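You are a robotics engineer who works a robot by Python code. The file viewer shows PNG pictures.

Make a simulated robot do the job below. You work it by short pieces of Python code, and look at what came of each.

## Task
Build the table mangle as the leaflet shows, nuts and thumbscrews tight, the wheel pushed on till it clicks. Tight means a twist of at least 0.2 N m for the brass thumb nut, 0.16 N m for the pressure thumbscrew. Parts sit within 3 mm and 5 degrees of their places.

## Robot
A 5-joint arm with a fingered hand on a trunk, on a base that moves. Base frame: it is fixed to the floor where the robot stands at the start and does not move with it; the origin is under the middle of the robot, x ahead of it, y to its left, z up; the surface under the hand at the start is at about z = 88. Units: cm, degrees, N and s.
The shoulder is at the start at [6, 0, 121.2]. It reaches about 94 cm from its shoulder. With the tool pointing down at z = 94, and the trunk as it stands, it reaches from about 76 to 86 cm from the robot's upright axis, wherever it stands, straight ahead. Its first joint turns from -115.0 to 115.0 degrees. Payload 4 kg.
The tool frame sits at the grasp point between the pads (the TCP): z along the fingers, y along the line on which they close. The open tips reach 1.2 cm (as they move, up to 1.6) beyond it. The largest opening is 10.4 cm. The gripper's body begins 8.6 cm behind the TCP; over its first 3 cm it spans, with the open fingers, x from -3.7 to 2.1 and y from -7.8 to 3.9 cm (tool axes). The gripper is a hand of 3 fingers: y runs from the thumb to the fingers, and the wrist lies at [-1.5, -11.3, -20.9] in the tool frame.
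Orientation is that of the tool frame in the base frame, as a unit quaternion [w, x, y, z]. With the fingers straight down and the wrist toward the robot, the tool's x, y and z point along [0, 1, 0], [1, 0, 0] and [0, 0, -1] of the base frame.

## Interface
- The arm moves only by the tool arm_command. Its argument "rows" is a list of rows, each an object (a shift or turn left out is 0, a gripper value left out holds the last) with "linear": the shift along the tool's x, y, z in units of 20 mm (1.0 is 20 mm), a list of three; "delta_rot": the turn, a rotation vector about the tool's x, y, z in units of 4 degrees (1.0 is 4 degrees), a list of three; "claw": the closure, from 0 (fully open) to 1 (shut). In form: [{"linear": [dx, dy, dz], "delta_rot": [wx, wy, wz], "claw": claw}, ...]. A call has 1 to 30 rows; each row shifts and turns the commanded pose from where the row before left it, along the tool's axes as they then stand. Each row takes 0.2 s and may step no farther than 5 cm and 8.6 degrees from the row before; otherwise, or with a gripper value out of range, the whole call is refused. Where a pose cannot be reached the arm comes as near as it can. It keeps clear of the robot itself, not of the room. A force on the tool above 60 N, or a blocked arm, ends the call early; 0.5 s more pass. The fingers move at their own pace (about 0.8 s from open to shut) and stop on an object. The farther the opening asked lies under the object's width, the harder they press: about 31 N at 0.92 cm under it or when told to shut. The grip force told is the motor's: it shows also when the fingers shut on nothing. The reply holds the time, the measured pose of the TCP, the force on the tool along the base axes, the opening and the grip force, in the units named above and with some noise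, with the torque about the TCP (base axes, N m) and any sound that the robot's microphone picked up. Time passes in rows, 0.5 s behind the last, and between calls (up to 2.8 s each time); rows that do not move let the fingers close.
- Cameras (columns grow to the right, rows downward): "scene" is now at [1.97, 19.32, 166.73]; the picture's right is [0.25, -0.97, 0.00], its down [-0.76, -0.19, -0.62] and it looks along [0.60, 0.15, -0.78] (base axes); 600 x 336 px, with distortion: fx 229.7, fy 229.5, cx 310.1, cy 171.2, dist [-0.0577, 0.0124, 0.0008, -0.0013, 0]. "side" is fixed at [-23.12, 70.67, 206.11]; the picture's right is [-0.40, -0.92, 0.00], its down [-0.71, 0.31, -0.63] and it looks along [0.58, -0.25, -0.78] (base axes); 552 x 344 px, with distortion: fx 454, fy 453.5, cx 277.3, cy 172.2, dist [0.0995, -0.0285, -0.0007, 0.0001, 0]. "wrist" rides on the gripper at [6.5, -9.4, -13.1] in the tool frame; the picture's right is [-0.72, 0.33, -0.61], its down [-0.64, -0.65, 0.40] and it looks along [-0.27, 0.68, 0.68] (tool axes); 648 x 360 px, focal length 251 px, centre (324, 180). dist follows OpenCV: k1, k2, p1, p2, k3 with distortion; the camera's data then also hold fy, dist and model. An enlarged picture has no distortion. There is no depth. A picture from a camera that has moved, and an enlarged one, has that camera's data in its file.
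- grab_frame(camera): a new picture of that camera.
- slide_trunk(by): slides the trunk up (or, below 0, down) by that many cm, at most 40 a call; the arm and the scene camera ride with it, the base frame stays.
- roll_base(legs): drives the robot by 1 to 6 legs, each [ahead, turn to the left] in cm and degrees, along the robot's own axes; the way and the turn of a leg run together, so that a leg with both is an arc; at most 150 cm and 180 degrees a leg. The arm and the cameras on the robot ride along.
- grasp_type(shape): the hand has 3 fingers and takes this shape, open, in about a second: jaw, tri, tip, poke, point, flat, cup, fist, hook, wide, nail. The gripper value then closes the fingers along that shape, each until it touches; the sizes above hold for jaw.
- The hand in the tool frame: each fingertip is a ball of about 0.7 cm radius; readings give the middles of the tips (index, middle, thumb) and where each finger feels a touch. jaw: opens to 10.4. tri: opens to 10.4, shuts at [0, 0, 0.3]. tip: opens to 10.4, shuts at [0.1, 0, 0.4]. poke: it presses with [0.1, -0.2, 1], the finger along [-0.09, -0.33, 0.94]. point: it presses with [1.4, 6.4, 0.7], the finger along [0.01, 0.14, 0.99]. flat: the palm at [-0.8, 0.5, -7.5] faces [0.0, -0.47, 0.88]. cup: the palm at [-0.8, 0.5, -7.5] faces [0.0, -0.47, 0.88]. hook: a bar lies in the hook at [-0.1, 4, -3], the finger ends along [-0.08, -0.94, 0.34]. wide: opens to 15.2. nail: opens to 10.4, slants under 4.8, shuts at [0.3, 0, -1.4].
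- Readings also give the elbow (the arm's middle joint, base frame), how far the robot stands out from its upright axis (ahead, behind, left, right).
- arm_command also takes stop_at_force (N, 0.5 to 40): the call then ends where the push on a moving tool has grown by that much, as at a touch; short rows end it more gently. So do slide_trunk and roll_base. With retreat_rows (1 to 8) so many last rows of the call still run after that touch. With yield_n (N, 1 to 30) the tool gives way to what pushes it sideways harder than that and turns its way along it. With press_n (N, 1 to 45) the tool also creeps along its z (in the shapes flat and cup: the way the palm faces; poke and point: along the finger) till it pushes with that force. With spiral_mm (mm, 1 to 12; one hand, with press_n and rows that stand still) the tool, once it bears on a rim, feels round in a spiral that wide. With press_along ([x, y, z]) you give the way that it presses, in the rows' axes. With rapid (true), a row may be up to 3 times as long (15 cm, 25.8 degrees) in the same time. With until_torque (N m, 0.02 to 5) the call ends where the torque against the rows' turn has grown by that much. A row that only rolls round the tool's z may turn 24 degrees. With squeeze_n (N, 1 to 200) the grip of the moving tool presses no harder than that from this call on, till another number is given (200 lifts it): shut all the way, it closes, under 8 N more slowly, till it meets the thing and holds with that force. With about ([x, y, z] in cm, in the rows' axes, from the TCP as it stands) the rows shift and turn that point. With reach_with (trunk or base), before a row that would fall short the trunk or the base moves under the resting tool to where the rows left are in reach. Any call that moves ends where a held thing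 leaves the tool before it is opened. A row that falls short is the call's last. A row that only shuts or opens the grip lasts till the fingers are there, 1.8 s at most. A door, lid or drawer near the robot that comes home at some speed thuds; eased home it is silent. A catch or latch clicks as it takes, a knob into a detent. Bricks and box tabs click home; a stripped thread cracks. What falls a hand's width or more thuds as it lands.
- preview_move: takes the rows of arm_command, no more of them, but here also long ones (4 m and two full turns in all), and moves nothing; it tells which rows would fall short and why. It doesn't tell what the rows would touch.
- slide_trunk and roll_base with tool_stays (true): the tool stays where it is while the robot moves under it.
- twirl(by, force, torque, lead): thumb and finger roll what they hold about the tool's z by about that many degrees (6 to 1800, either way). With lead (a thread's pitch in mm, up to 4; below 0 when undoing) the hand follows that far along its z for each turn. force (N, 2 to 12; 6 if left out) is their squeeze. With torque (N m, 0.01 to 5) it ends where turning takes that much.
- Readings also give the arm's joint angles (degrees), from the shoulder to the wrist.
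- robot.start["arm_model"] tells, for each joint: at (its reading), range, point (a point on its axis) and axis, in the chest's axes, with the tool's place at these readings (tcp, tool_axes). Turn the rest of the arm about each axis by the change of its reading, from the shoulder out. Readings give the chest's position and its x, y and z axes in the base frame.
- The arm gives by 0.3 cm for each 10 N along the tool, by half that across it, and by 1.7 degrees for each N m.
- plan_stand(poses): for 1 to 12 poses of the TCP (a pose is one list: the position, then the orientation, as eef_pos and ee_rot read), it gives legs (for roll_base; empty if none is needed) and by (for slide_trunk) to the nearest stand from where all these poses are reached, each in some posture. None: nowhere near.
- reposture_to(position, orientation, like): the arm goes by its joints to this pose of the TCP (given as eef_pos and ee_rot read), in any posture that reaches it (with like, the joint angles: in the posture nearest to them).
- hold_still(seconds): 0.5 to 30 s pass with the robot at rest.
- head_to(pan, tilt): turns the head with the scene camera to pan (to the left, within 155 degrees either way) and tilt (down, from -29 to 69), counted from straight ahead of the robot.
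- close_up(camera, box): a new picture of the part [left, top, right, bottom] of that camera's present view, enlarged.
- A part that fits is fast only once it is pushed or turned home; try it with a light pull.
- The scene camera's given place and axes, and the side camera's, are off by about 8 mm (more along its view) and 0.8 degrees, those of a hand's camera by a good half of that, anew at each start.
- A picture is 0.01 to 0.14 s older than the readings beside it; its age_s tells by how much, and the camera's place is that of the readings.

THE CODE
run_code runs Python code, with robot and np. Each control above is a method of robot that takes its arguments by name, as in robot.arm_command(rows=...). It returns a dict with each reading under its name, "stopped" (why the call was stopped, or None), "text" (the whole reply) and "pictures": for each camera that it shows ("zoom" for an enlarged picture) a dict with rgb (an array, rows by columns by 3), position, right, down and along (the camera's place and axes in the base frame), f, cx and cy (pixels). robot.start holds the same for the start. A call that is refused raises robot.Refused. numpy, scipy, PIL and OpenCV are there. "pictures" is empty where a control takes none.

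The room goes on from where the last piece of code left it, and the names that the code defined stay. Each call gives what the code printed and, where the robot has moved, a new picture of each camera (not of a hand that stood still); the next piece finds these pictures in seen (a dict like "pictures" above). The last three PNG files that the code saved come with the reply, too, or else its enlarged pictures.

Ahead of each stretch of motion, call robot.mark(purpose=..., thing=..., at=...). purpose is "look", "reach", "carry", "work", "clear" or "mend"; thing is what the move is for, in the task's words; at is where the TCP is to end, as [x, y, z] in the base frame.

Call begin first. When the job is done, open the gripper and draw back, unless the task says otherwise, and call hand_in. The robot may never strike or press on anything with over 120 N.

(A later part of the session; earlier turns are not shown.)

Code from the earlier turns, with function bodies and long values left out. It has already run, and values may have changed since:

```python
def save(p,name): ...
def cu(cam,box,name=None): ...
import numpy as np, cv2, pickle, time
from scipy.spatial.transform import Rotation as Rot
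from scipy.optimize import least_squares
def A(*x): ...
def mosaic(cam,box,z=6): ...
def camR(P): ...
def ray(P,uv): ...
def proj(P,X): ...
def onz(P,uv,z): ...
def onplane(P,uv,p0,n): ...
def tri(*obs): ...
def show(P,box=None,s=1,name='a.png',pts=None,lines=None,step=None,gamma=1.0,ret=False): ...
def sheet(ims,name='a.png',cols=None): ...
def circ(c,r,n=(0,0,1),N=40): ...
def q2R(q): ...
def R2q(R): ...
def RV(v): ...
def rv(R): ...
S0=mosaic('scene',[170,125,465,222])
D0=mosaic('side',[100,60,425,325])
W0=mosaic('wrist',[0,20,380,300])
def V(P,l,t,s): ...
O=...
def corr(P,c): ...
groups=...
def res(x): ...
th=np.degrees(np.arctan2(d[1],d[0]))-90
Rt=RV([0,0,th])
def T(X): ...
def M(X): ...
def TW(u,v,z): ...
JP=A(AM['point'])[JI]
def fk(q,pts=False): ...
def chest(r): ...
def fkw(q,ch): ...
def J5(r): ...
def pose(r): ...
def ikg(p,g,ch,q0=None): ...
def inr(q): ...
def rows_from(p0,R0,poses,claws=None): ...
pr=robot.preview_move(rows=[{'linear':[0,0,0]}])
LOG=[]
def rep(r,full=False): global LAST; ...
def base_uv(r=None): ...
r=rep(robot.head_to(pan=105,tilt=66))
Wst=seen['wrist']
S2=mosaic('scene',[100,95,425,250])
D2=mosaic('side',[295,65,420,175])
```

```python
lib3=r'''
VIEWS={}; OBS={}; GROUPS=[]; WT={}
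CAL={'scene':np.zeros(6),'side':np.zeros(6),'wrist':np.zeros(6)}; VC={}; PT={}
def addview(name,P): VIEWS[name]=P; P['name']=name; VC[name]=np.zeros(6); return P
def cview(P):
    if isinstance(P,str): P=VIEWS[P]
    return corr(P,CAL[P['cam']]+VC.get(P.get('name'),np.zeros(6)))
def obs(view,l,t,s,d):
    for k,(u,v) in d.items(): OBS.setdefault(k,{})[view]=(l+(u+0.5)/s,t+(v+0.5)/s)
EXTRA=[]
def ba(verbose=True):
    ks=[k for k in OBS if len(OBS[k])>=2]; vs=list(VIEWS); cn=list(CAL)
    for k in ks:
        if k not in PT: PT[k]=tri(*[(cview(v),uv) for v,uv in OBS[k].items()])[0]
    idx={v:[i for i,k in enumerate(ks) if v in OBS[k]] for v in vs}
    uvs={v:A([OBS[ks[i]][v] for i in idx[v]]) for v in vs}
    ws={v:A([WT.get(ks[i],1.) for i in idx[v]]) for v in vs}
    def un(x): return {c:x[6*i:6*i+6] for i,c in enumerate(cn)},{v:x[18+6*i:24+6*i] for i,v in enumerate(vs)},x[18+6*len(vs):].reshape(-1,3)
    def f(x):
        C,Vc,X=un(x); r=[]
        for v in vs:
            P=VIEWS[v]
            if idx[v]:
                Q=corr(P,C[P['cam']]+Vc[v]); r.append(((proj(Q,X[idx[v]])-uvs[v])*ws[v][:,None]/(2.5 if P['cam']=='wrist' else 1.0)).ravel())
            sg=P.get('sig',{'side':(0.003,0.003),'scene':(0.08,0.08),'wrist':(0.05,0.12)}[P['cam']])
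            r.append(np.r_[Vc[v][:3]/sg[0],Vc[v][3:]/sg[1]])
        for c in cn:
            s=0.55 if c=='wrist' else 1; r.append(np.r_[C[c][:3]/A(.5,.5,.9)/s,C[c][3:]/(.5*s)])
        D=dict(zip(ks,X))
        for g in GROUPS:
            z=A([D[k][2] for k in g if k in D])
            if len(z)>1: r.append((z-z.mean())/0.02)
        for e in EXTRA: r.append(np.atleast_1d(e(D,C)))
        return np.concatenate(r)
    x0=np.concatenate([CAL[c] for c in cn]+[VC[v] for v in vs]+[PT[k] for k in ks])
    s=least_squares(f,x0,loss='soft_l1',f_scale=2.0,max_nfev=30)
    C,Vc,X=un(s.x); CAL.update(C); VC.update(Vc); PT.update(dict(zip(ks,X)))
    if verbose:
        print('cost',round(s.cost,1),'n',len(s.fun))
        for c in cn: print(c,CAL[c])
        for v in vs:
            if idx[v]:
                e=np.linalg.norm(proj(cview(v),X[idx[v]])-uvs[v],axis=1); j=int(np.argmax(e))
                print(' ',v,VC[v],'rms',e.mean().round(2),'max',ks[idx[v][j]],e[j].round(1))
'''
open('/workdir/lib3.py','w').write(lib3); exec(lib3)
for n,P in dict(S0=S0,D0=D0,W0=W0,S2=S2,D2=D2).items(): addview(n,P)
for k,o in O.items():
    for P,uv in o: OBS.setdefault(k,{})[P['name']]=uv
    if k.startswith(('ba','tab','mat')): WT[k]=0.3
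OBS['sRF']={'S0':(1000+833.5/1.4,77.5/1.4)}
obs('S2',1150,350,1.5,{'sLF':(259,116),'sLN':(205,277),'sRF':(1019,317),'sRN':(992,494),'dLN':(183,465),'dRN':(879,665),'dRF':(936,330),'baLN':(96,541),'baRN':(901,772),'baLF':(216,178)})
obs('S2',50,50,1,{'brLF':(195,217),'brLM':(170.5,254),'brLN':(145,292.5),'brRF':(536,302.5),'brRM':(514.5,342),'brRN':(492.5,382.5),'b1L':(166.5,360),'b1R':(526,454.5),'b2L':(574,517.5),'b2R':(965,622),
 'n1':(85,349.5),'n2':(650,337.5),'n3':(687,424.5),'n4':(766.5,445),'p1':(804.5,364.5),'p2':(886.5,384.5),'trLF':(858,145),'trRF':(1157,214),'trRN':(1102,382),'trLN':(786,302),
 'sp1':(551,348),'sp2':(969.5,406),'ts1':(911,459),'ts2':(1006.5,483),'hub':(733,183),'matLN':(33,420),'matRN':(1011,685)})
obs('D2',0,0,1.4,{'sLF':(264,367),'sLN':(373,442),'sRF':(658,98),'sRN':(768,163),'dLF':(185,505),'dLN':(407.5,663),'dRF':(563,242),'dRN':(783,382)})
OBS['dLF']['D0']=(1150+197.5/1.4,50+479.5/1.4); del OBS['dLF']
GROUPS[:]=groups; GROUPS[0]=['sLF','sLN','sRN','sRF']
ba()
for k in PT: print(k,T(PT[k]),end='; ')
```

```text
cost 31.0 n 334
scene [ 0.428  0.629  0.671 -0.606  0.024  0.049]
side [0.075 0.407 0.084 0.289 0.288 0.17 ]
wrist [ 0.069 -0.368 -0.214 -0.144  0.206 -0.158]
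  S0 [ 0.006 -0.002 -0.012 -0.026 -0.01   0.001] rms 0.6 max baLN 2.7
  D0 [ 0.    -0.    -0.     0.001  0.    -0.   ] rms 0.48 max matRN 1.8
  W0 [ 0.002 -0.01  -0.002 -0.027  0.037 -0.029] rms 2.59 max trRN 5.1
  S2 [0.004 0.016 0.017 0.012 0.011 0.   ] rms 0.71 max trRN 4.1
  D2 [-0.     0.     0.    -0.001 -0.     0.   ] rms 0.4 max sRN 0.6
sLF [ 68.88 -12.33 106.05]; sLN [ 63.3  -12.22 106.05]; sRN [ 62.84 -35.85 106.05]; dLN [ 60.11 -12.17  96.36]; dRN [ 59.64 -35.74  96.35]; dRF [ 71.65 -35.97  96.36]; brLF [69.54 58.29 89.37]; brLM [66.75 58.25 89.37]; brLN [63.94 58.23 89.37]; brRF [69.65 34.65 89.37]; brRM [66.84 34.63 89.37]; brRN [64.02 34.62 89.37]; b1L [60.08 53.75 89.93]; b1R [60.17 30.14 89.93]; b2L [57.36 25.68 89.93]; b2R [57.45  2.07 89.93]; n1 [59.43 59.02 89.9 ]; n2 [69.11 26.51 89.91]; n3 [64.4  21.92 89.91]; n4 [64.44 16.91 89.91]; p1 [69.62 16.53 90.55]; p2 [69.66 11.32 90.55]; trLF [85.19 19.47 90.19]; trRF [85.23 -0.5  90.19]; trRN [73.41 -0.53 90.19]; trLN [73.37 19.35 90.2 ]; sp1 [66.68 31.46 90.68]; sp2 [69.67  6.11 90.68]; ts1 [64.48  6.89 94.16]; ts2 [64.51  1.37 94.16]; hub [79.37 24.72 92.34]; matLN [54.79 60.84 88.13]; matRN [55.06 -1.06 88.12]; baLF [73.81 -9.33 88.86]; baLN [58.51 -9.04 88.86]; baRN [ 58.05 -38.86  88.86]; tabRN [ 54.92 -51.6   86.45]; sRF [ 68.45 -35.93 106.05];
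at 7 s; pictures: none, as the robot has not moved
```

```python
lib4=r'''
GV=A(0,0,1.)
def gtilt(tx=0,ty=0):
    """world down in tool frame; tx>0: fingers point away from robot; ty>0: tool +x (camera side) is low"""
    return A(np.sin(np.radians(ty)),-np.sin(np.radians(tx))*np.cos(np.radians(ty)),np.cos(np.radians(tx))*np.cos(np.radians(ty)))
def state(r=None):
    r=r or LAST; q=J5(r); c=chest(r); p,R=fk(q); P=A(r['eef_pos'])
    return P,c[1]@R,q,(P-c[1]@p,c[1])
def yaw_of(R): y=Rt.T@R[:,1]; return np.degrees(np.arctan2(y[1],y[0]))
def arc_ch(ch,d,turn):
    h=np.arctan2(ch[1][1,0],ch[1][0,0]); a=np.radians(turn)
    dx,dy=(d,0) if abs(a)<1e-6 else (d*np.sin(a)/a,d*(1-np.cos(a))/a)
    c0=ch[0]+ch[1]@A(0.35,0,0); R2=RV([0,0,turn])@ch[1]
    return c0+ch[1]@A(dx,dy,0)-R2@A(0.35,0,0),R2
def q0_for(p,g,ch):
    d=ch[1].T@(A(p)-ch[0])-JP[1]
    sp=np.clip(0.6*g[1]+0.8*g[2],-1,1); roll=np.degrees(np.arctan2(g[0],-(0.8*g[1]-0.6*g[2])))
    return A(-np.degrees(np.arctan2(d[1],d[0])),35,90,np.degrees(np.arcsin(sp))+90-125,ROLLSGN*roll)
ROLLSGN=1
def ik(p,g,ch=None,q0=None):
    ch=ch or state()[3]
    q,e=ikg(p,g,ch,q0_for(p,g,ch) if q0 is None else q0); return q,e,fkw(q,ch)[1]
def drive_for(p,g,yaw,turn=0,d0=0):
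    ch=state()[3]
    def f(d):
        c=arc_ch(ch,d[0],turn); q,e,R=ik(p,g,c); return [(yaw_of(R)-yaw+180)%360-180]
    s=least_squares(f,[d0+0.01],diff_step=1e-3,x_scale=10); c=arc_ch(ch,s.x[0],turn); q,e,R=ik(p,g,c)
    return float(s.x[0]),q,e,T(c[0])
def plan(wps,acc=35.,wmax=33.):
    """wps: dicts p (world), g, v (cm/s into it), r (blend), claw"""
    P0,R0,q,ch=state(); g0=R0.T@A(0,0,-1)
    Ps=[P0]+[A(w['p']) for w in wps]; Gs=[g0]
    for w in wps: Gs.append(A(w['g']) if w.get('g') is not None else Gs[-1])
    Cs=[CLAW[0]]
    for w in wps: Cs.append(w['claw'] if w.get('claw') is not None else Cs[-1])
    N=[np.r_[p,g,c] for p,g,c in zip(Ps,Gs,Cs)]
    pts=[N[0]]; vs=[wps[0].get('v',18)]
    def ln(a,b): return max(np.linalg.norm((a-b)[:3]),25*np.linalg.norm((a-b)[3:6]),1e-6)
    for i in range(1,len(N)):
        v=wps[i-1].get('v',18); a,b=pts[-1],N[i]
        if i<len(N)-1:
            r=wps[i-1].get('r',5); c=N[i+1]; r1=min(r,ln(a,b)*(1 if i==1 else 0.999)); r2=min(r,ln(b,c)*(0.5 if i<len(N)-2 else 0.8))
            e=b+(a-b)*r1/ln(a,b); x=b+(c-b)*r2/ln(b,c)
        else: e=b
        n=max(1,int(np.ceil(ln(a,e)/0.8)))
        if ln(a,e)>1e-4:
            if len(N)==2: n=max(n,6)
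            for k in range(1,n+1): pts.append(a+(e-a)*k/n); vs.append(v)
        if i<len(N)-1 and r>0:
            n=max(3,int((r1+r2)/0.8)); v2=wps[i].get('v',18)
            for k in range(1,n+1):
                t=k/n; pts.append((1-t)**2*e+2*t*(1-t)*b+t*t*x); vs.append(v+(v2-v)*t)
    pts=A(pts); Q=[q]; Rs=[R0]
    for x in pts[1:]:
        qq,e=ikg(x[:3],x[3:6],ch,Q[-1])
        if e>0.05 or not inr(qq): raise RuntimeError(f'unreachable {T(x[:3])} q={qq} e={e}')
        Q.append(qq); Rs.append(fkw(qq,ch)[1])
    Q=A(Q); n=len(pts)
    dp=np.linalg.norm(np.diff(pts[:,:3],axis=0),axis=1); da=A([np.linalg.norm(rv(Rs[i].T@Rs[i+1])) for i in range(n-1)]); dq=np.abs(np.diff(Q,axis=0)).max(1)
    ds=np.maximum.reduce([dp,da*0.5,np.full(n-1,1e-4)])
    dt=np.maximum.reduce([dp/A(vs[1:]),da/wmax,dq/55.,np.full(n-1,1e-5)]); vl=ds/dt
    vn=np.r_[1.0,np.minimum(vl[:-1],vl[1:]),0.6]; vn[0]=min(vn[0],vl[0]); vn[-1]=min(vn[-1],vl[-1])
    for i in range(n-1): vn[i+1]=min(vn[i+1],np.sqrt(vn[i]**2+2*acc*ds[i]))
    for i in range(n-2,-1,-1): vn[i]=min(vn[i],np.sqrt(vn[i+1]**2+2*acc*ds[i]))
    t=np.r_[0,np.cumsum(2*ds/(vn[:-1]+vn[1:]))]; m=max(1,int(np.ceil(t[-1]/0.2)))
    ts=np.linspace(0,t[-1],m+1)[1:]
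    poses=[fkw(A([np.interp(x,t,Q[:,j]) for j in range(5)]),ch) for x in ts]
    cl=[float(np.clip(np.interp(x,t,pts[:,6]),0,1)) for x in ts]
    chg=any(w.get('claw') is not None for w in wps)
    return rows_from(P0,R0,poses,cl if chg else None),Q,Cs[-1]
CLAW=[0.0]
def go(wps,dry=False,check=True,acc=35.,wmax=33.,**kw):
    if isinstance(wps,dict): wps=[wps]
    rows,Q,c=plan(wps,acc,wmax)
    if check or dry:
        if len(rows)<=30: tx=robot.preview_move(rows=rows)['text']
        else: tx=robot.preview_move(rows=rows[:30])['text']
        if dry or not tx.startswith('every row'):
            print('rows',len(rows),'qend',Q[-1].round(1),tx)
            if not dry: raise RuntimeError('preview short')
            return
    for i in range(0,len(rows),30):
        r=rep(robot.arm_command(rows=rows[i:i+30],**kw))
        if r['stopped']: break
    if any('claw' in x for x in rows): CLAW[0]=c
    P,R=pose(r); print('   err',(Rt.T@(P-A(wps[-1]['p']))).round(2),'yaw',round(yaw_of(R),2),'g',(R.T@A(0,0,-1)).round(3))
    return r
def W(p,g=None,v=18,r=5,claw=None): return dict(p=A(p),g=g,v=v,r=r,claw=claw)
def grip(c,n=1,**kw):
    CLAW[0]=c; return rep(robot.arm_command(rows=[{'claw':float(c)}]*n,**kw))
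def mark(purpose,thing,p): robot.mark(purpose=purpose,thing=thing,at=[round(float(x),1) for x in p])
def drive(d,turn=0):
    r=rep(robot.roll_base(legs=[[float(d),float(turn)]])); print('   base',base_uv()); return r
def shape(s):
    CLAW[0]=0.; r=rep(robot.grasp_type(shape=s)); print('   tips',r['fingertips']); return r
def UP(z): return A(0,0,z)
def TV(u,v,z=0): return Rt@A(u,v,z)
'''
open('/workdir/lib4.py','w').write(lib4); exec(lib4)
q,e,R=ik(TW(66,-60,100),gtilt(0,-45)); print(q,e,yaw_of(R))
q,e,R=ik(TW(66,-60,100),gtilt(0,45)); print(q,e,yaw_of(R))
ptray=TW(79.3,9.0,89.5)
d=drive_for(ptray,GV,0.15,turn=-0.5,d0=-40); print(d)
```

```text
[-55.494  34.886 130.233 -40.733  58.959] 6.63530375195133e-13 -77.33342537044769
[-61.864  32.347 128.034 -36.003 -58.965] 3.9202281967579394e-12 15.400303298950147
(-39.985243029317765, array([-90.292,  51.212,  99.946,  -8.157,  -0.005]), np.float64(3.7283828056459234e-14), array([ 18.81,  13.33, 121.33]))
at 7 s; pictures: none, as the robot has not moved
```

```python
ROLLSGN=-1
mark('reach','drip tray',ptray)
r=drive(d[0],-0.5)
print(drive_for(ptray,GV,0.15))
S3=mosaic('scene',[170,100,500,260]); addview('S3',S3)
print(S3['rgb'].shape)
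show(cview(S3),[150,0,1350,750],1,'a.png',pts=[PT[k] for k in PT]); show(cview(S3),[1250,350,2050,950],1.3,'b.png',pts=[PT[k] for k in PT])
```

```text
t=9.4 tcp=[ 20.7  -43.29 120.33] F=[0.2, -0.3, -0.3] mF=None T=[0.0, 0.04, 0.0] w=10.37 g=0.2 q=[ -0.4   4.  114.5  24.5   0.3] stop=None
   base [ 18.481  13.125 -90.114]
(-0.2620054915832886, array([-90.043,  51.214,  99.884,  -8.099,  -0.046]), np.float64(2.586695569572476e-14), array([ 18.76,  13.36, 121.31]))
(1007, 2061, 3)
at 9 s; pictures: scene, wrist, side, a.png, b.png
```

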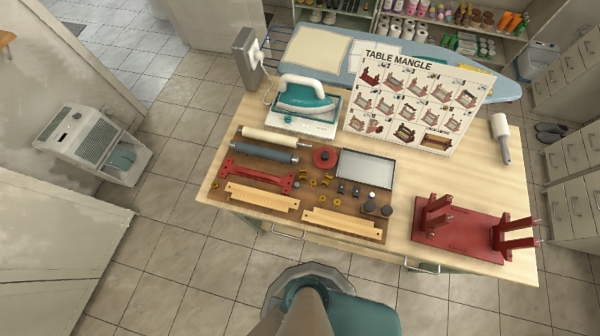

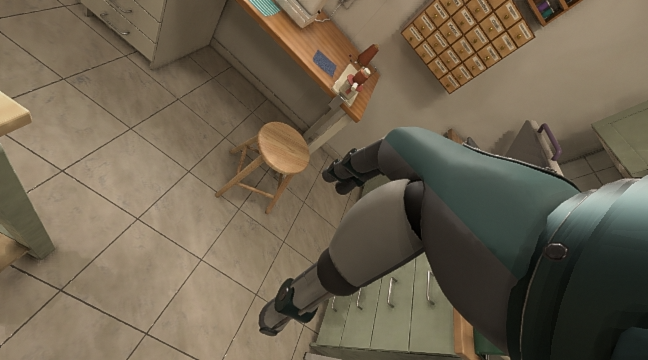

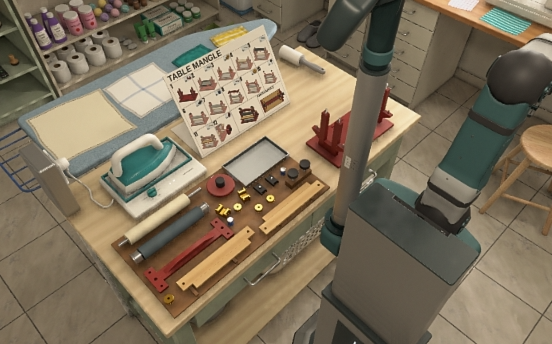

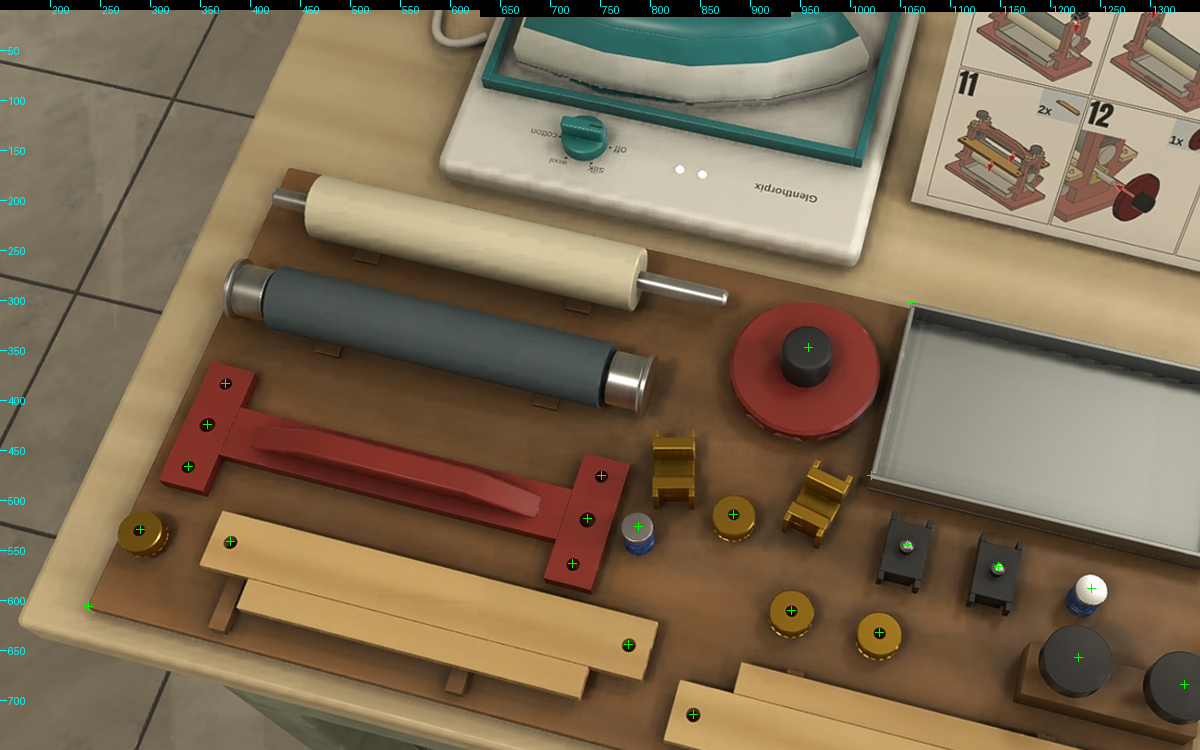

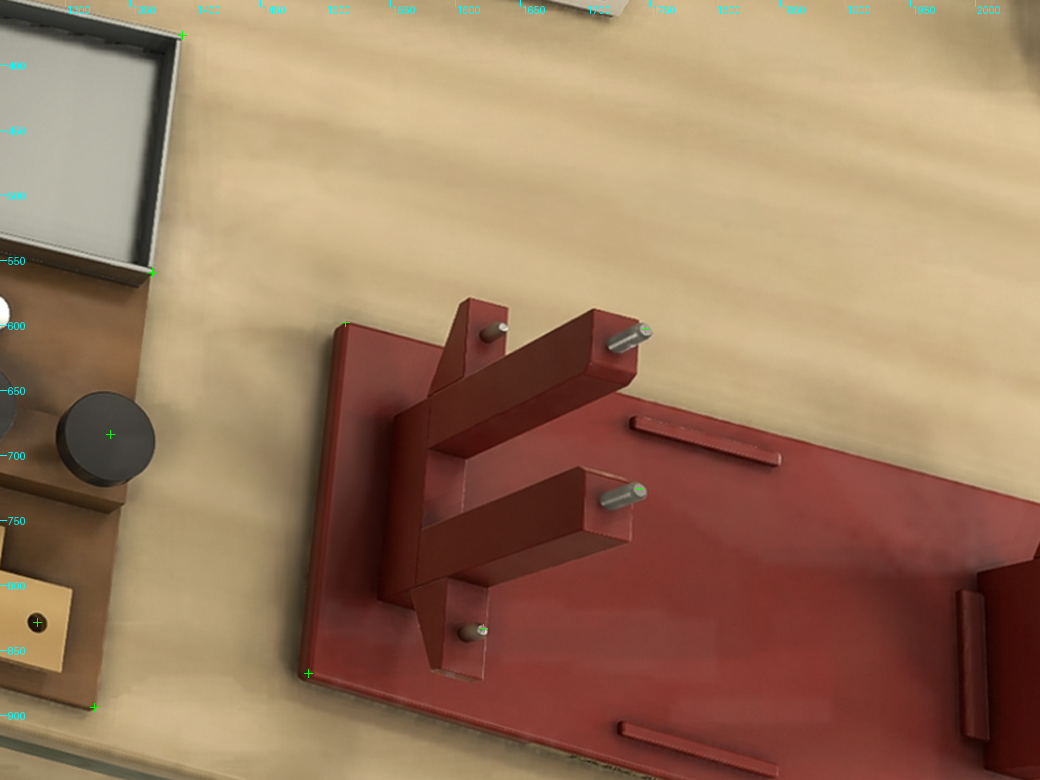

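```python
r=shape('wide')
r=go([W(TW(52,-25,119),v=24,r=22),W(TW(76,5,110),v=22,r=8),W(TW(79.3,9.0,97),GV,v=14,claw=0.1)],wmax=40)
print(r['fingertips'])
```

```text
t=10.3 tcp=[ 20.69 -43.23 120.36] F=[-0.8, 0.5, 0.5] mF=None T=[0.05, -0.02, -0.03] w=15.0 g=0.1 q=[ -0.4   4.  114.5  24.6   0.3] stop=None
   tips [[0.57, 8.01, -1.25], [-1.04, 8.14, -1.23], [0.09, -8.39, -1.44]]
t=15.6 tcp=[79.13  9.   96.76] F=[0.2, -0.2, -0.3] mF=None T=[0.0, 0.03, -0.01] w=13.98 g=1.9 q=[-90.2  41.5 102.3  -0.6  -0.1] stop=None
   | joints allow a turn about the tool's z of: [0.0, 0.0]
   err [-0.17 -0.   -0.24] yaw 0.25 g [-0.002  0.004  1.   ]
[[0.62, 7.21, -0.66], [-1.16, 7.56, -0.66], [0.08, -7.44, -0.7]]
at 16 s; pictures: scene, wrist, side
```

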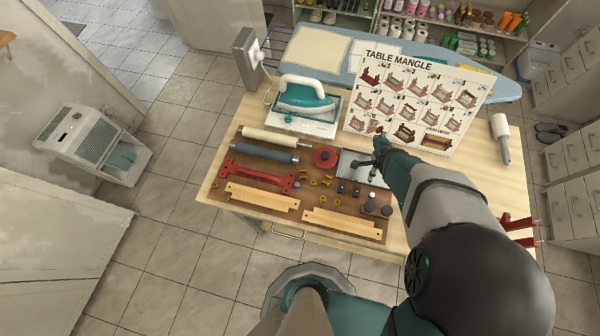

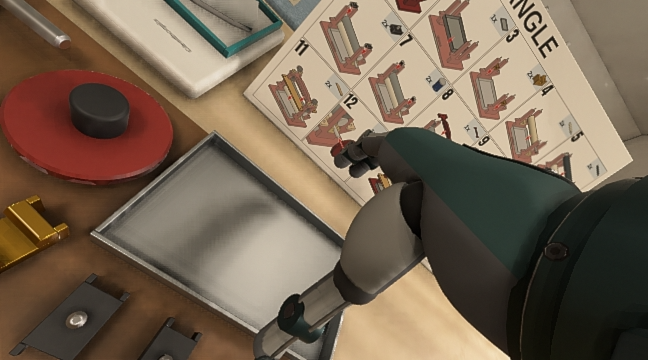

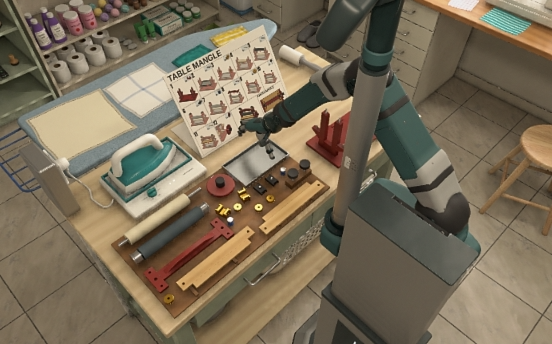

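```python
def tipsw(r=None):
    r=r or LAST; P,R=pose(r); return P+A(r['fingertips'])@R.T
def tipcircles(P,r=None,rad=0.7):
    return [circ(t,rad,t-A(P['position'])) for t in tipsw(r)]
W4=addview('W4',mosaic('wrist',[0,0,560,360],z=4)); W4['r']=LOG[-1]
S4=addview('S4',mosaic('scene',[335,115,435,215])); D4=addview('D4',mosaic('side',[215,105,307,200]))
c=cview(W4); show(c,[0,0,1600,1440],0.7,'a.png',pts=list(PT.values()),lines=tipcircles(c))
c=cview(S4); i1=show(c,None,1,ret=True,pts=list(PT.values()),lines=tipcircles(c))
c=cview(D4); i2=show(c,None,1,ret=True,pts=list(PT.values()),lines=tipcircles(c)); sheet([i1,i2],'b.png')
show(W4,[950,0,2240,800],0.9,'c.png')
```

```text
at 16 s; pictures: a.png, b.png, c.png
```

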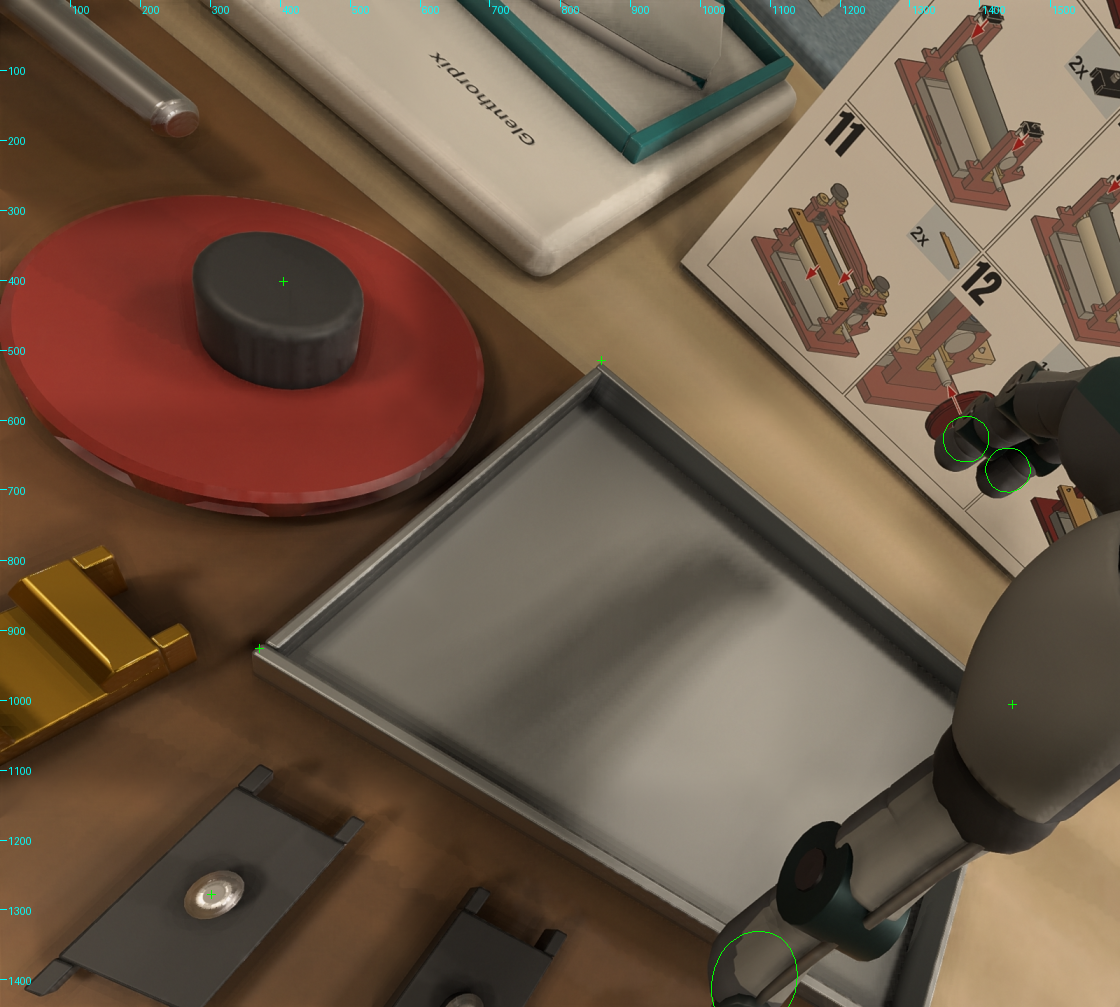

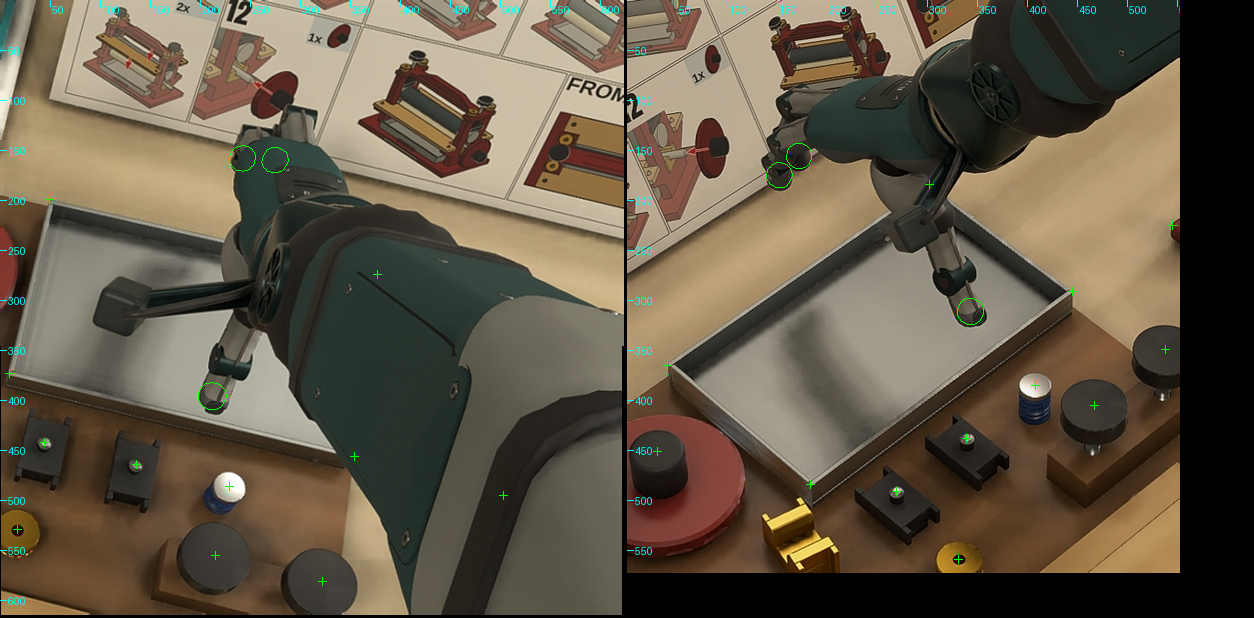

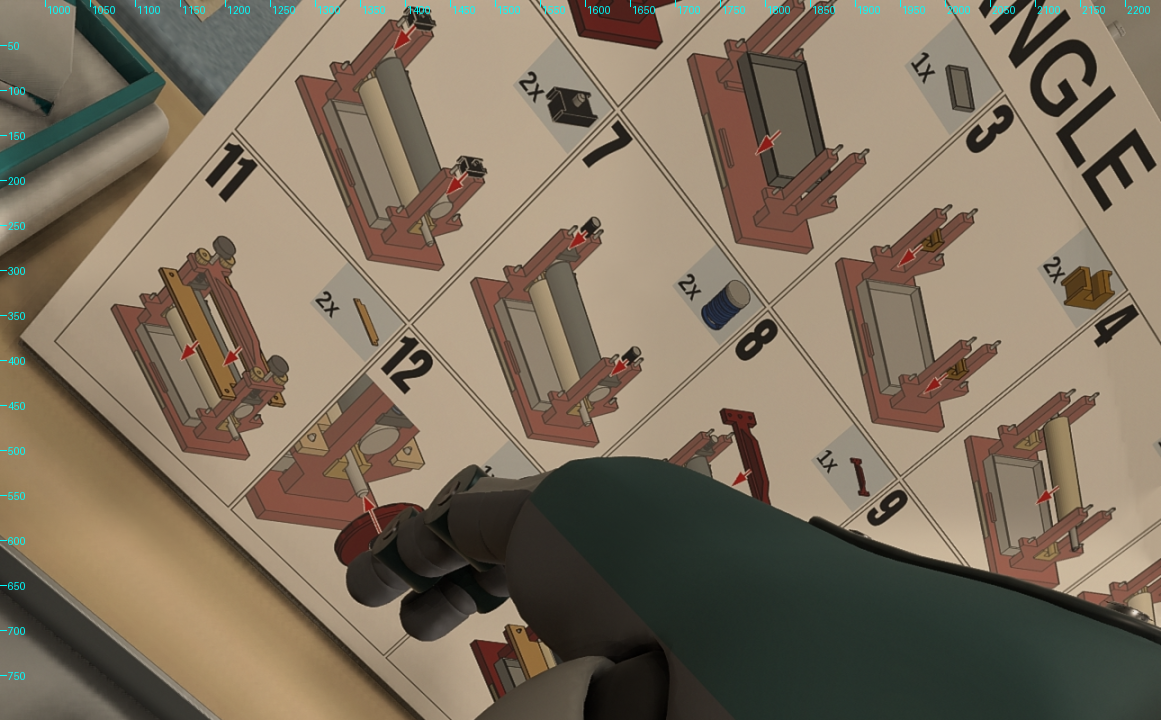

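```python
obs('W4',0,0,0.7,{'p1':(213,893),'trLF':(601,366),'trLN':(253,650)})
mark('reach','drip tray',TW(79.4,8.7,89.4))
r=go([W(TW(79.45,8.7,93),GV,v=10,r=2),W(TW(79.45,8.7,89.5),GV,v=6)])
r=grip(0.6,squeeze_n=15); print(r['fingertips'])
```

```text
t=17.4 tcp=[79.63  8.55 89.44] F=[0.0, -0.3, 0.1] mF=None T=[-0.01, -0.01, -0.02] w=13.78 g=0.0 q=[-89.9  51.2  99.3  -7.8  -0.2] stop=None
   | joints allow a turn about the tool's z of: [0.0, 0.0]
   err [ 0.18 -0.15 -0.06] yaw 0.25 g [ 0.001 -0.006  1.   ]
t=18.7 tcp=[79.49  8.62 89.75] F=[-1.0, -1.9, 4.6] mF=[-0.48, -0.64, 2.45] T=[0.06, -0.08, 0.04] w=11.5 g=15.1 q=[-89.9  51.1  99.4  -7.7  -0.2] stop=None
   | touch: [[0.72, 5.76, -0.98], [-1.11, 5.79, 0.24], [0.04, -6.15, -1.18]]
   | joints allow a turn about the tool's z of: [0.0, 0.0]
[[0.56, 6.4, -0.04], [-1.02, 6.25, 0.22], [-0.07, -6.75, -0.29]]
at 19 s; pictures: scene, wrist, side
```

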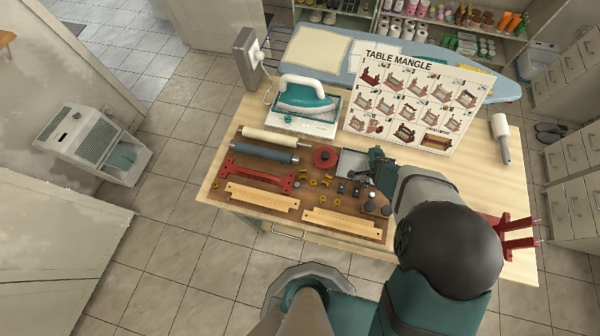

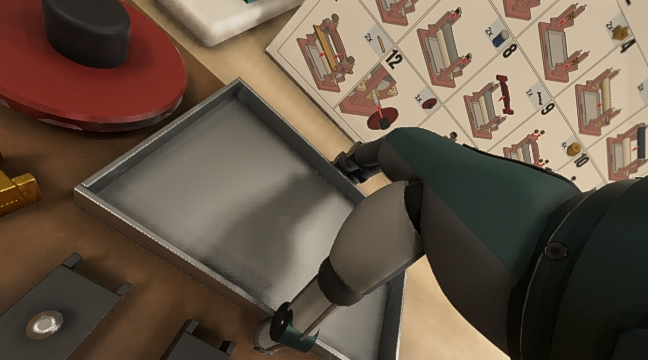

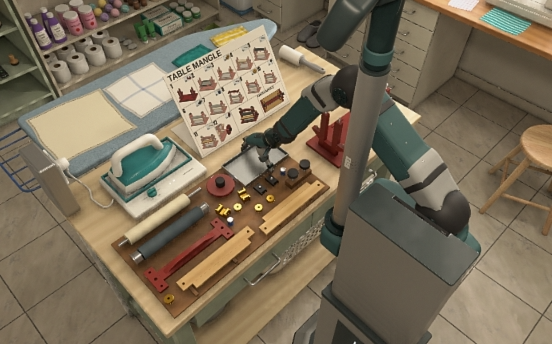

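```python
for r in [robot.start]+LOG:
    c=chest(r); p,R=fkw(J5(r),c); P,R2=pose(r)
    print(r['t'],'chest',T(c[0]),'robot',base_uv(r).round(2),'chyaw',round(np.degrees(np.arctan2(c[1][1,0],c[1][0,0]))-th,2),'eef-fk',T(P-p),'rot',(Rt.T@rv(R2@R.T)).round(2),r['trunk travel left (down, up)'],'elb',T(A(r['elbow'])-(c[0]+c[1]@fk(J5(r),True)[2])))
W5=addview('W5',mosaic('wrist',[0,40,440,360],z=4)); W5['r']=LOG[-1]
D5=mosaic('side',[215,125,307,200])
c=cview(W5); show(c,None,0.65,'a.png',pts=list(PT.values()),lines=tipcircles(c))
c=cview(D5); show(c,None,1.6,'b.png',pts=list(PT.values()),lines=tipcircles(c))
print(T(W5['position']),T(W4['position']),[ (pose(w['r'])[1].T@(w['position']-pose(w['r'])[0])).round(2) for w in (W4,W5)],pose(robot.start)[1].T@(W0['position']-pose(robot.start)[0]))
```

```text
0.0 chest [ -0.14   0.04 121.13] robot [  0.17  -0.01 -20.21] chyaw -20.11 eef-fk [ 0.18 -0.01  0.  ] rot [ 0.04  0.16 -0.16] [-72.5, 26.5] elb [ 0.15 -0.04  0.05]
4.7 chest [ 18.85 -26.69 121.19] robot [ 18.72 -27.1  -89.51] chyaw -89.63 eef-fk [-0.    0.02  0.13] rot [-0.15 -0.04 -0.02] [-72.5, 26.5] elb [ 0.1  -0.02  0.02]
6.8 chest [ 18.87 -26.68 121.19] robot [ 18.72 -27.1  -89.51] chyaw -89.64 eef-fk [0.01 0.03 0.14] rot [-0.14 -0.04 -0.01] [-72.5, 26.5] elb [ 0.08 -0.04  0.02]
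9.4 chest [ 18.64  13.11 121.15] robot [ 18.48  13.13 -90.11] chyaw -89.93 eef-fk [ 0.11 -0.01  0.16] rot [-0.05  0.07 -0.06] [-72.5, 26.5] elb [-0.07  0.05 -0.1 ]
10.3 chest [ 18.64  13.15 121.15] robot [ 18.48  13.13 -90.11] chyaw -89.93 eef-fk [ 0.12 -0.04  0.19] rot [-0.12  0.07 -0.06] [-72.5, 26.5] elb [-0.06 -0.01 -0.11]
15.6 chest [ 18.65  13.16 121.15] robot [ 18.48  13.13 -90.11] chyaw -89.92 eef-fk [-0.03  0.04  0.04] rot [ 0.18  0.02 -0.11] [-72.5, 26.5] elb [ 0.35 -0.16 -0.09]
17.4 chest [ 18.82  12.97 121.21] robot [ 18.48  13.13 -90.11] chyaw -89.92 eef-fk [-0.14  0.1  -0.23] rot [ 0.06 -0.03  0.11] [-72.5, 26.5] elb [ 0.02  0.22 -0.22]
18.7 chest [ 18.61  13.14 121.24] robot [ 18.48  13.13 -90.11] chyaw -89.93 eef-fk [-0.02  0.01 -0.02] rot [ 0.06 -0.09  0.12] [-72.5, 26.5] elb [ 0.06 -0.03  0.32]
[ 70.09  15.15 102.82] [ 69.63  15.25 109.82] [array([  6.33,  -9.52, -13.01]), array([  6.56,  -9.3 , -13.13])] [  6.397  -9.587 -13.105]
at 19 s; pictures: a.png, b.png
```

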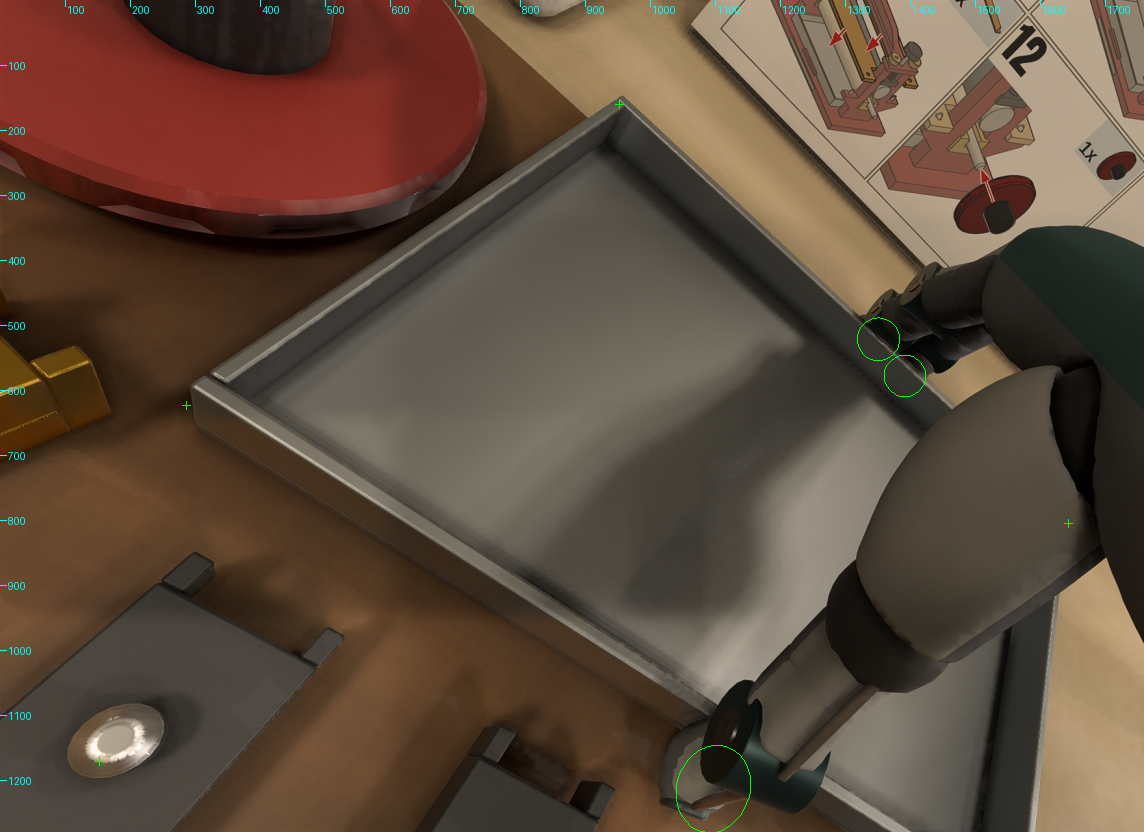

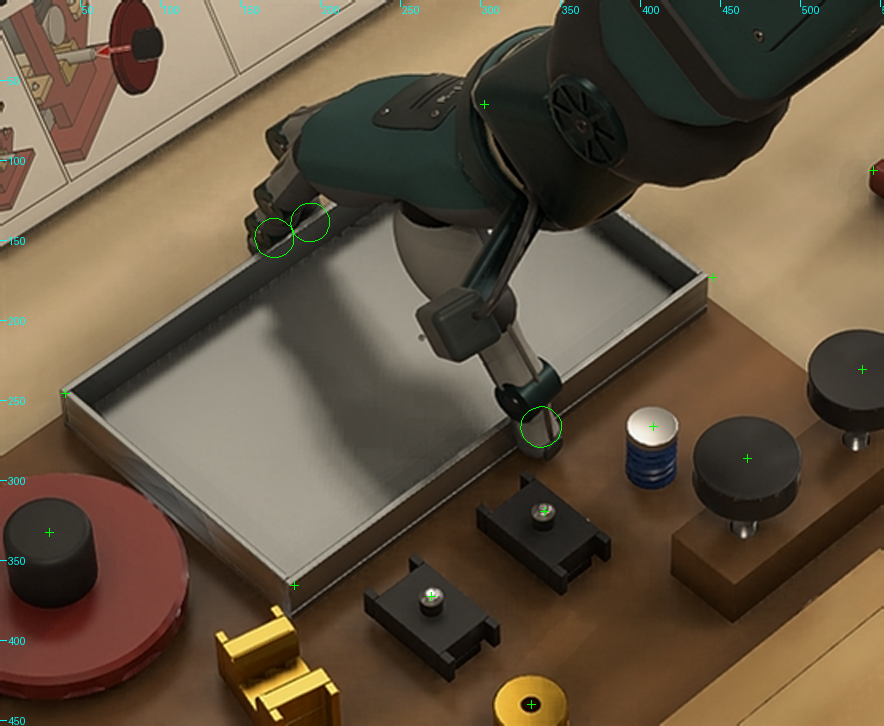

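```python
lib5=r'''
STAND=[[]]
def chest_est(r):
    """average of all hints on the chest position at the stand where r was read"""
    grp=[x for x in LOG if x.get('stand')==r.get('stand')]
    est=[]; seenq=[]
    for x in grp:
        q=J5(x)
        if any(np.abs(q-s).max()<0.25 for s in seenq): continue
        seenq.append(q); c=chest(x); p,R=fk(q); dz=UP(x['trunk travel left (down, up)'][0]-r['trunk travel left (down, up)'][0])
        est+=[c[0]+dz,A(x['eef_pos'])-c[1]@p+dz,A(x['elbow'])-c[1]@fk(q,True)[2]+dz]
    b=r['robot x, y, heading']; est=A(est); m=est.mean(0); m[:2]=(est[:,:2].sum(0)+A(b[:2]))/(len(est)+1)
    zs=[A(x['chest position'])[2]+x['trunk travel left (down, up)'][0] for x in LOG]+[x['eef_pos'][2]-(chest(x)[1]@fk(J5(x))[0])[2]+x['trunk travel left (down, up)'][0] for x in LOG]
    m[2]=np.mean(zs)-r['trunk travel left (down, up)'][0]
    return m,chest(r)[1]
def state(r=None):
    r=r or LOG[-1]; q=J5(r); c=chest_est(r); p,R=fkw(q,c); return p,R,q,c
def tpose(r=None): return state(r)[:2]
def rep(r,full=False):
    global LAST
    LAST=r; x={k:v for k,v in r.items() if k!='pictures'}
    if LOG:
        pv=LOG[-1]; moved=np.abs(A(pv['robot x, y, heading'])-A(r['robot x, y, heading'])).max()>0.25
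        x['stand']=pv['stand']+(1 if moved else 0)
    LOG.append(x); p,R=tpose()
    print(f"t={r['t']} tcp={T(p)} F={r.get('mean force') or r['wrist_force']} T={r['ft_torque']} w={r['gripper_width']} g={r['grasp_force']} q={J5(r)} stop={r['stopped']}")
    known=('t:','eef_pos','ee_rot','wrist_force','mean force','ft_torque','gripper_width','grasp_force','shape','fingertips','joint angles','elbow','trunk travel','robot x','stands out','chest','head pan','joints allow')
    for l in r['text'].split('\n'):
        if full or not l.startswith(known): print('   |',l)
    return r
def wfix(P):
    """wrist view pose from joint readings"""
    if 'r' in P:
        p,R=tpose(P['r']); P['position']=p+R@WM_P; P['right'],P['down'],P['along']=(R@WM_R).T
    return P
def wshot(box=(100,60,540,360),z=4,name=None):
    P=mosaic('wrist',list(box),z=z); P['r']=LOG[-1]; wfix(P)
    if name: addview(name,P)
    return P
def tipsw(r=None):
    r=r or LOG[-1]; P,R=tpose(r); return P+A(r['fingertips'])@R.T
def drive_for(p,g,yaw,turn=0,d0=0):
    ch=state()[3]
    def f(d):
        c=arc_ch(ch,d[0],turn); q,e,R=ik(p,g,c); return [(yaw_of(R)-yaw+180)%360-180]
    s=least_squares(f,[d0+0.01],diff_step=1e-3,x_scale=10); c=arc_ch(ch,s.x[0],turn); q,e,R=ik(p,g,c)
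    return round(float(s.x[0]),2),q.round(1),round(e,3),T(c[0])
def arc_ch(ch,d,turn):
    a=np.radians(turn); dx,dy=(d,0) if abs(a)<1e-6 else (d*np.sin(a)/a,d*(1-np.cos(a))/a)
    return ch[0]+ch[1]@A(dx,dy,0),RV([0,0,turn])@ch[1]
def heading(): c=state()[3][1]; return np.degrees(np.arctan2(c[1,0],c[0,0]))-th
def go(wps,dry=False,check=True,acc=35.,wmax=36.,**kw):
    if isinstance(wps,dict): wps=[wps]
    rows,Q,c=plan(wps,acc,wmax)
    if check or dry:
        tx=robot.preview_move(rows=rows[:30])['text']
        if dry or not tx.startswith('every row'):
            print('rows',len(rows),'qend',Q[-1].round(1),tx)
            if not dry: raise RuntimeError('preview short')
            return
    for i in range(0,len(rows),30):
        r=rep(robot.arm_command(rows=rows[i:i+30],**kw))
        if r['stopped']: break
    if any('claw' in x for x in rows): CLAW[0]=c
    P,R=tpose(); print('   err',T(P-A(wps[-1]['p'])),'yaw',round(yaw_of(R),2),'g',(R.T@A(0,0,-1)).round(3))
    return r
def drive(d,turn=0):
    r=rep(robot.roll_base(legs=[[float(d),float(turn)]])); print('   base',T(state()[3][0]),round(heading(),2)); return r
'''
open('/workdir/lib5.py','w').write(lib5); exec(lib5)
st=robot.start; LOG.insert(0,{k:v for k,v in st.items() if k not in('pictures','arm_model')})
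for x,s in zip(LOG,[0,1,1,2,2,2,2,2]): x['stand']=s
W0['r']=LOG[0]
ms=[]
for w in (W0,W4,W5):
    p,R=tpose(w['r']); ms.append((R.T@(w['position']-p),R.T@camR(w))); print(ms[-1][0],rv(ms[0][1].T@ms[-1][1]))
WM_P=np.mean([m[0] for m in ms],0); WM_R=Rot.from_matrix([m[1] for m in ms]).mean().as_matrix()
for w in (W0,W4,W5): wfix(w); w['sig']=(0.05,0.06)
mark('carry','drip tray',TW(65.9,-24.8,90))
p=tpose()[0]
r=go([W(p+UP(6),GV,v=8,r=3),W(TW(72,8.6,106),v=18,r=5),W(TW(66,8.6,110),v=18)])
print(r['fingertips'])
```

```text
[  6.448  -9.521 -13.057] [0. 0. 0.]
[  6.396  -9.585 -13.02 ] [-0.066  0.002  0.157]
[  6.572  -9.444 -13.143] [ 0.176  0.157 -0.003]
t=21.3 tcp=[ 65.81   8.63 109.82] F=[-0.6, 0.4, -4.5] T=[-0.06, -0.03, 0.0] w=11.29 g=15.0 q=[-89.9   8.9 128.    6.4   0.4] stop=None
   | touch: [[0.67, 5.86, -0.44], [-1.03, 5.89, 0.21], [-0.02, -6.06, -0.89]]
   err [-0.19  0.03 -0.18] yaw -0.34 g [-0.004  0.006  1.   ]
[[0.65, 6.47, -0.06], [-1.11, 6.32, 0.16], [-0.02, -6.76, -0.22]]
at 21 s; pictures: scene, wrist, side
```

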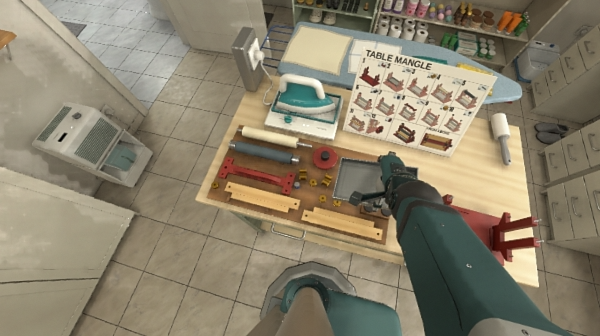

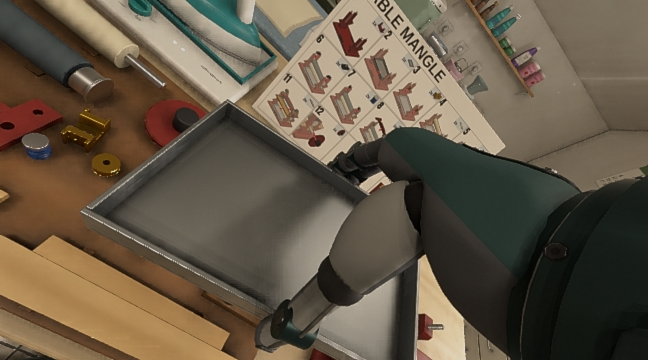

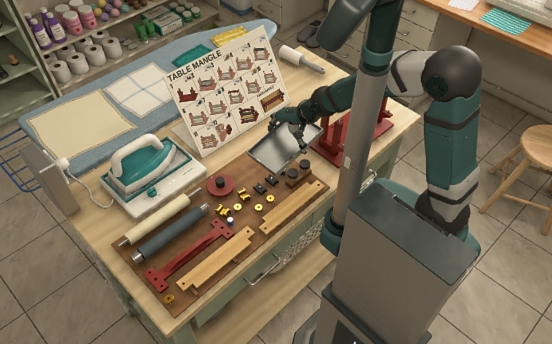

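```python
W6=wshot((40,60,460,360)); D6=mosaic('side',[235,105,335,185]); S6=mosaic('scene',[320,145,420,215])
show(cview(W6),None,0.6,'a.png'); show(cview(D6),None,1.5,'b.png'); show(cview(S6),None,1.3,'c.png')
```

```text
at 21 s; pictures: a.png, b.png, c.png
```

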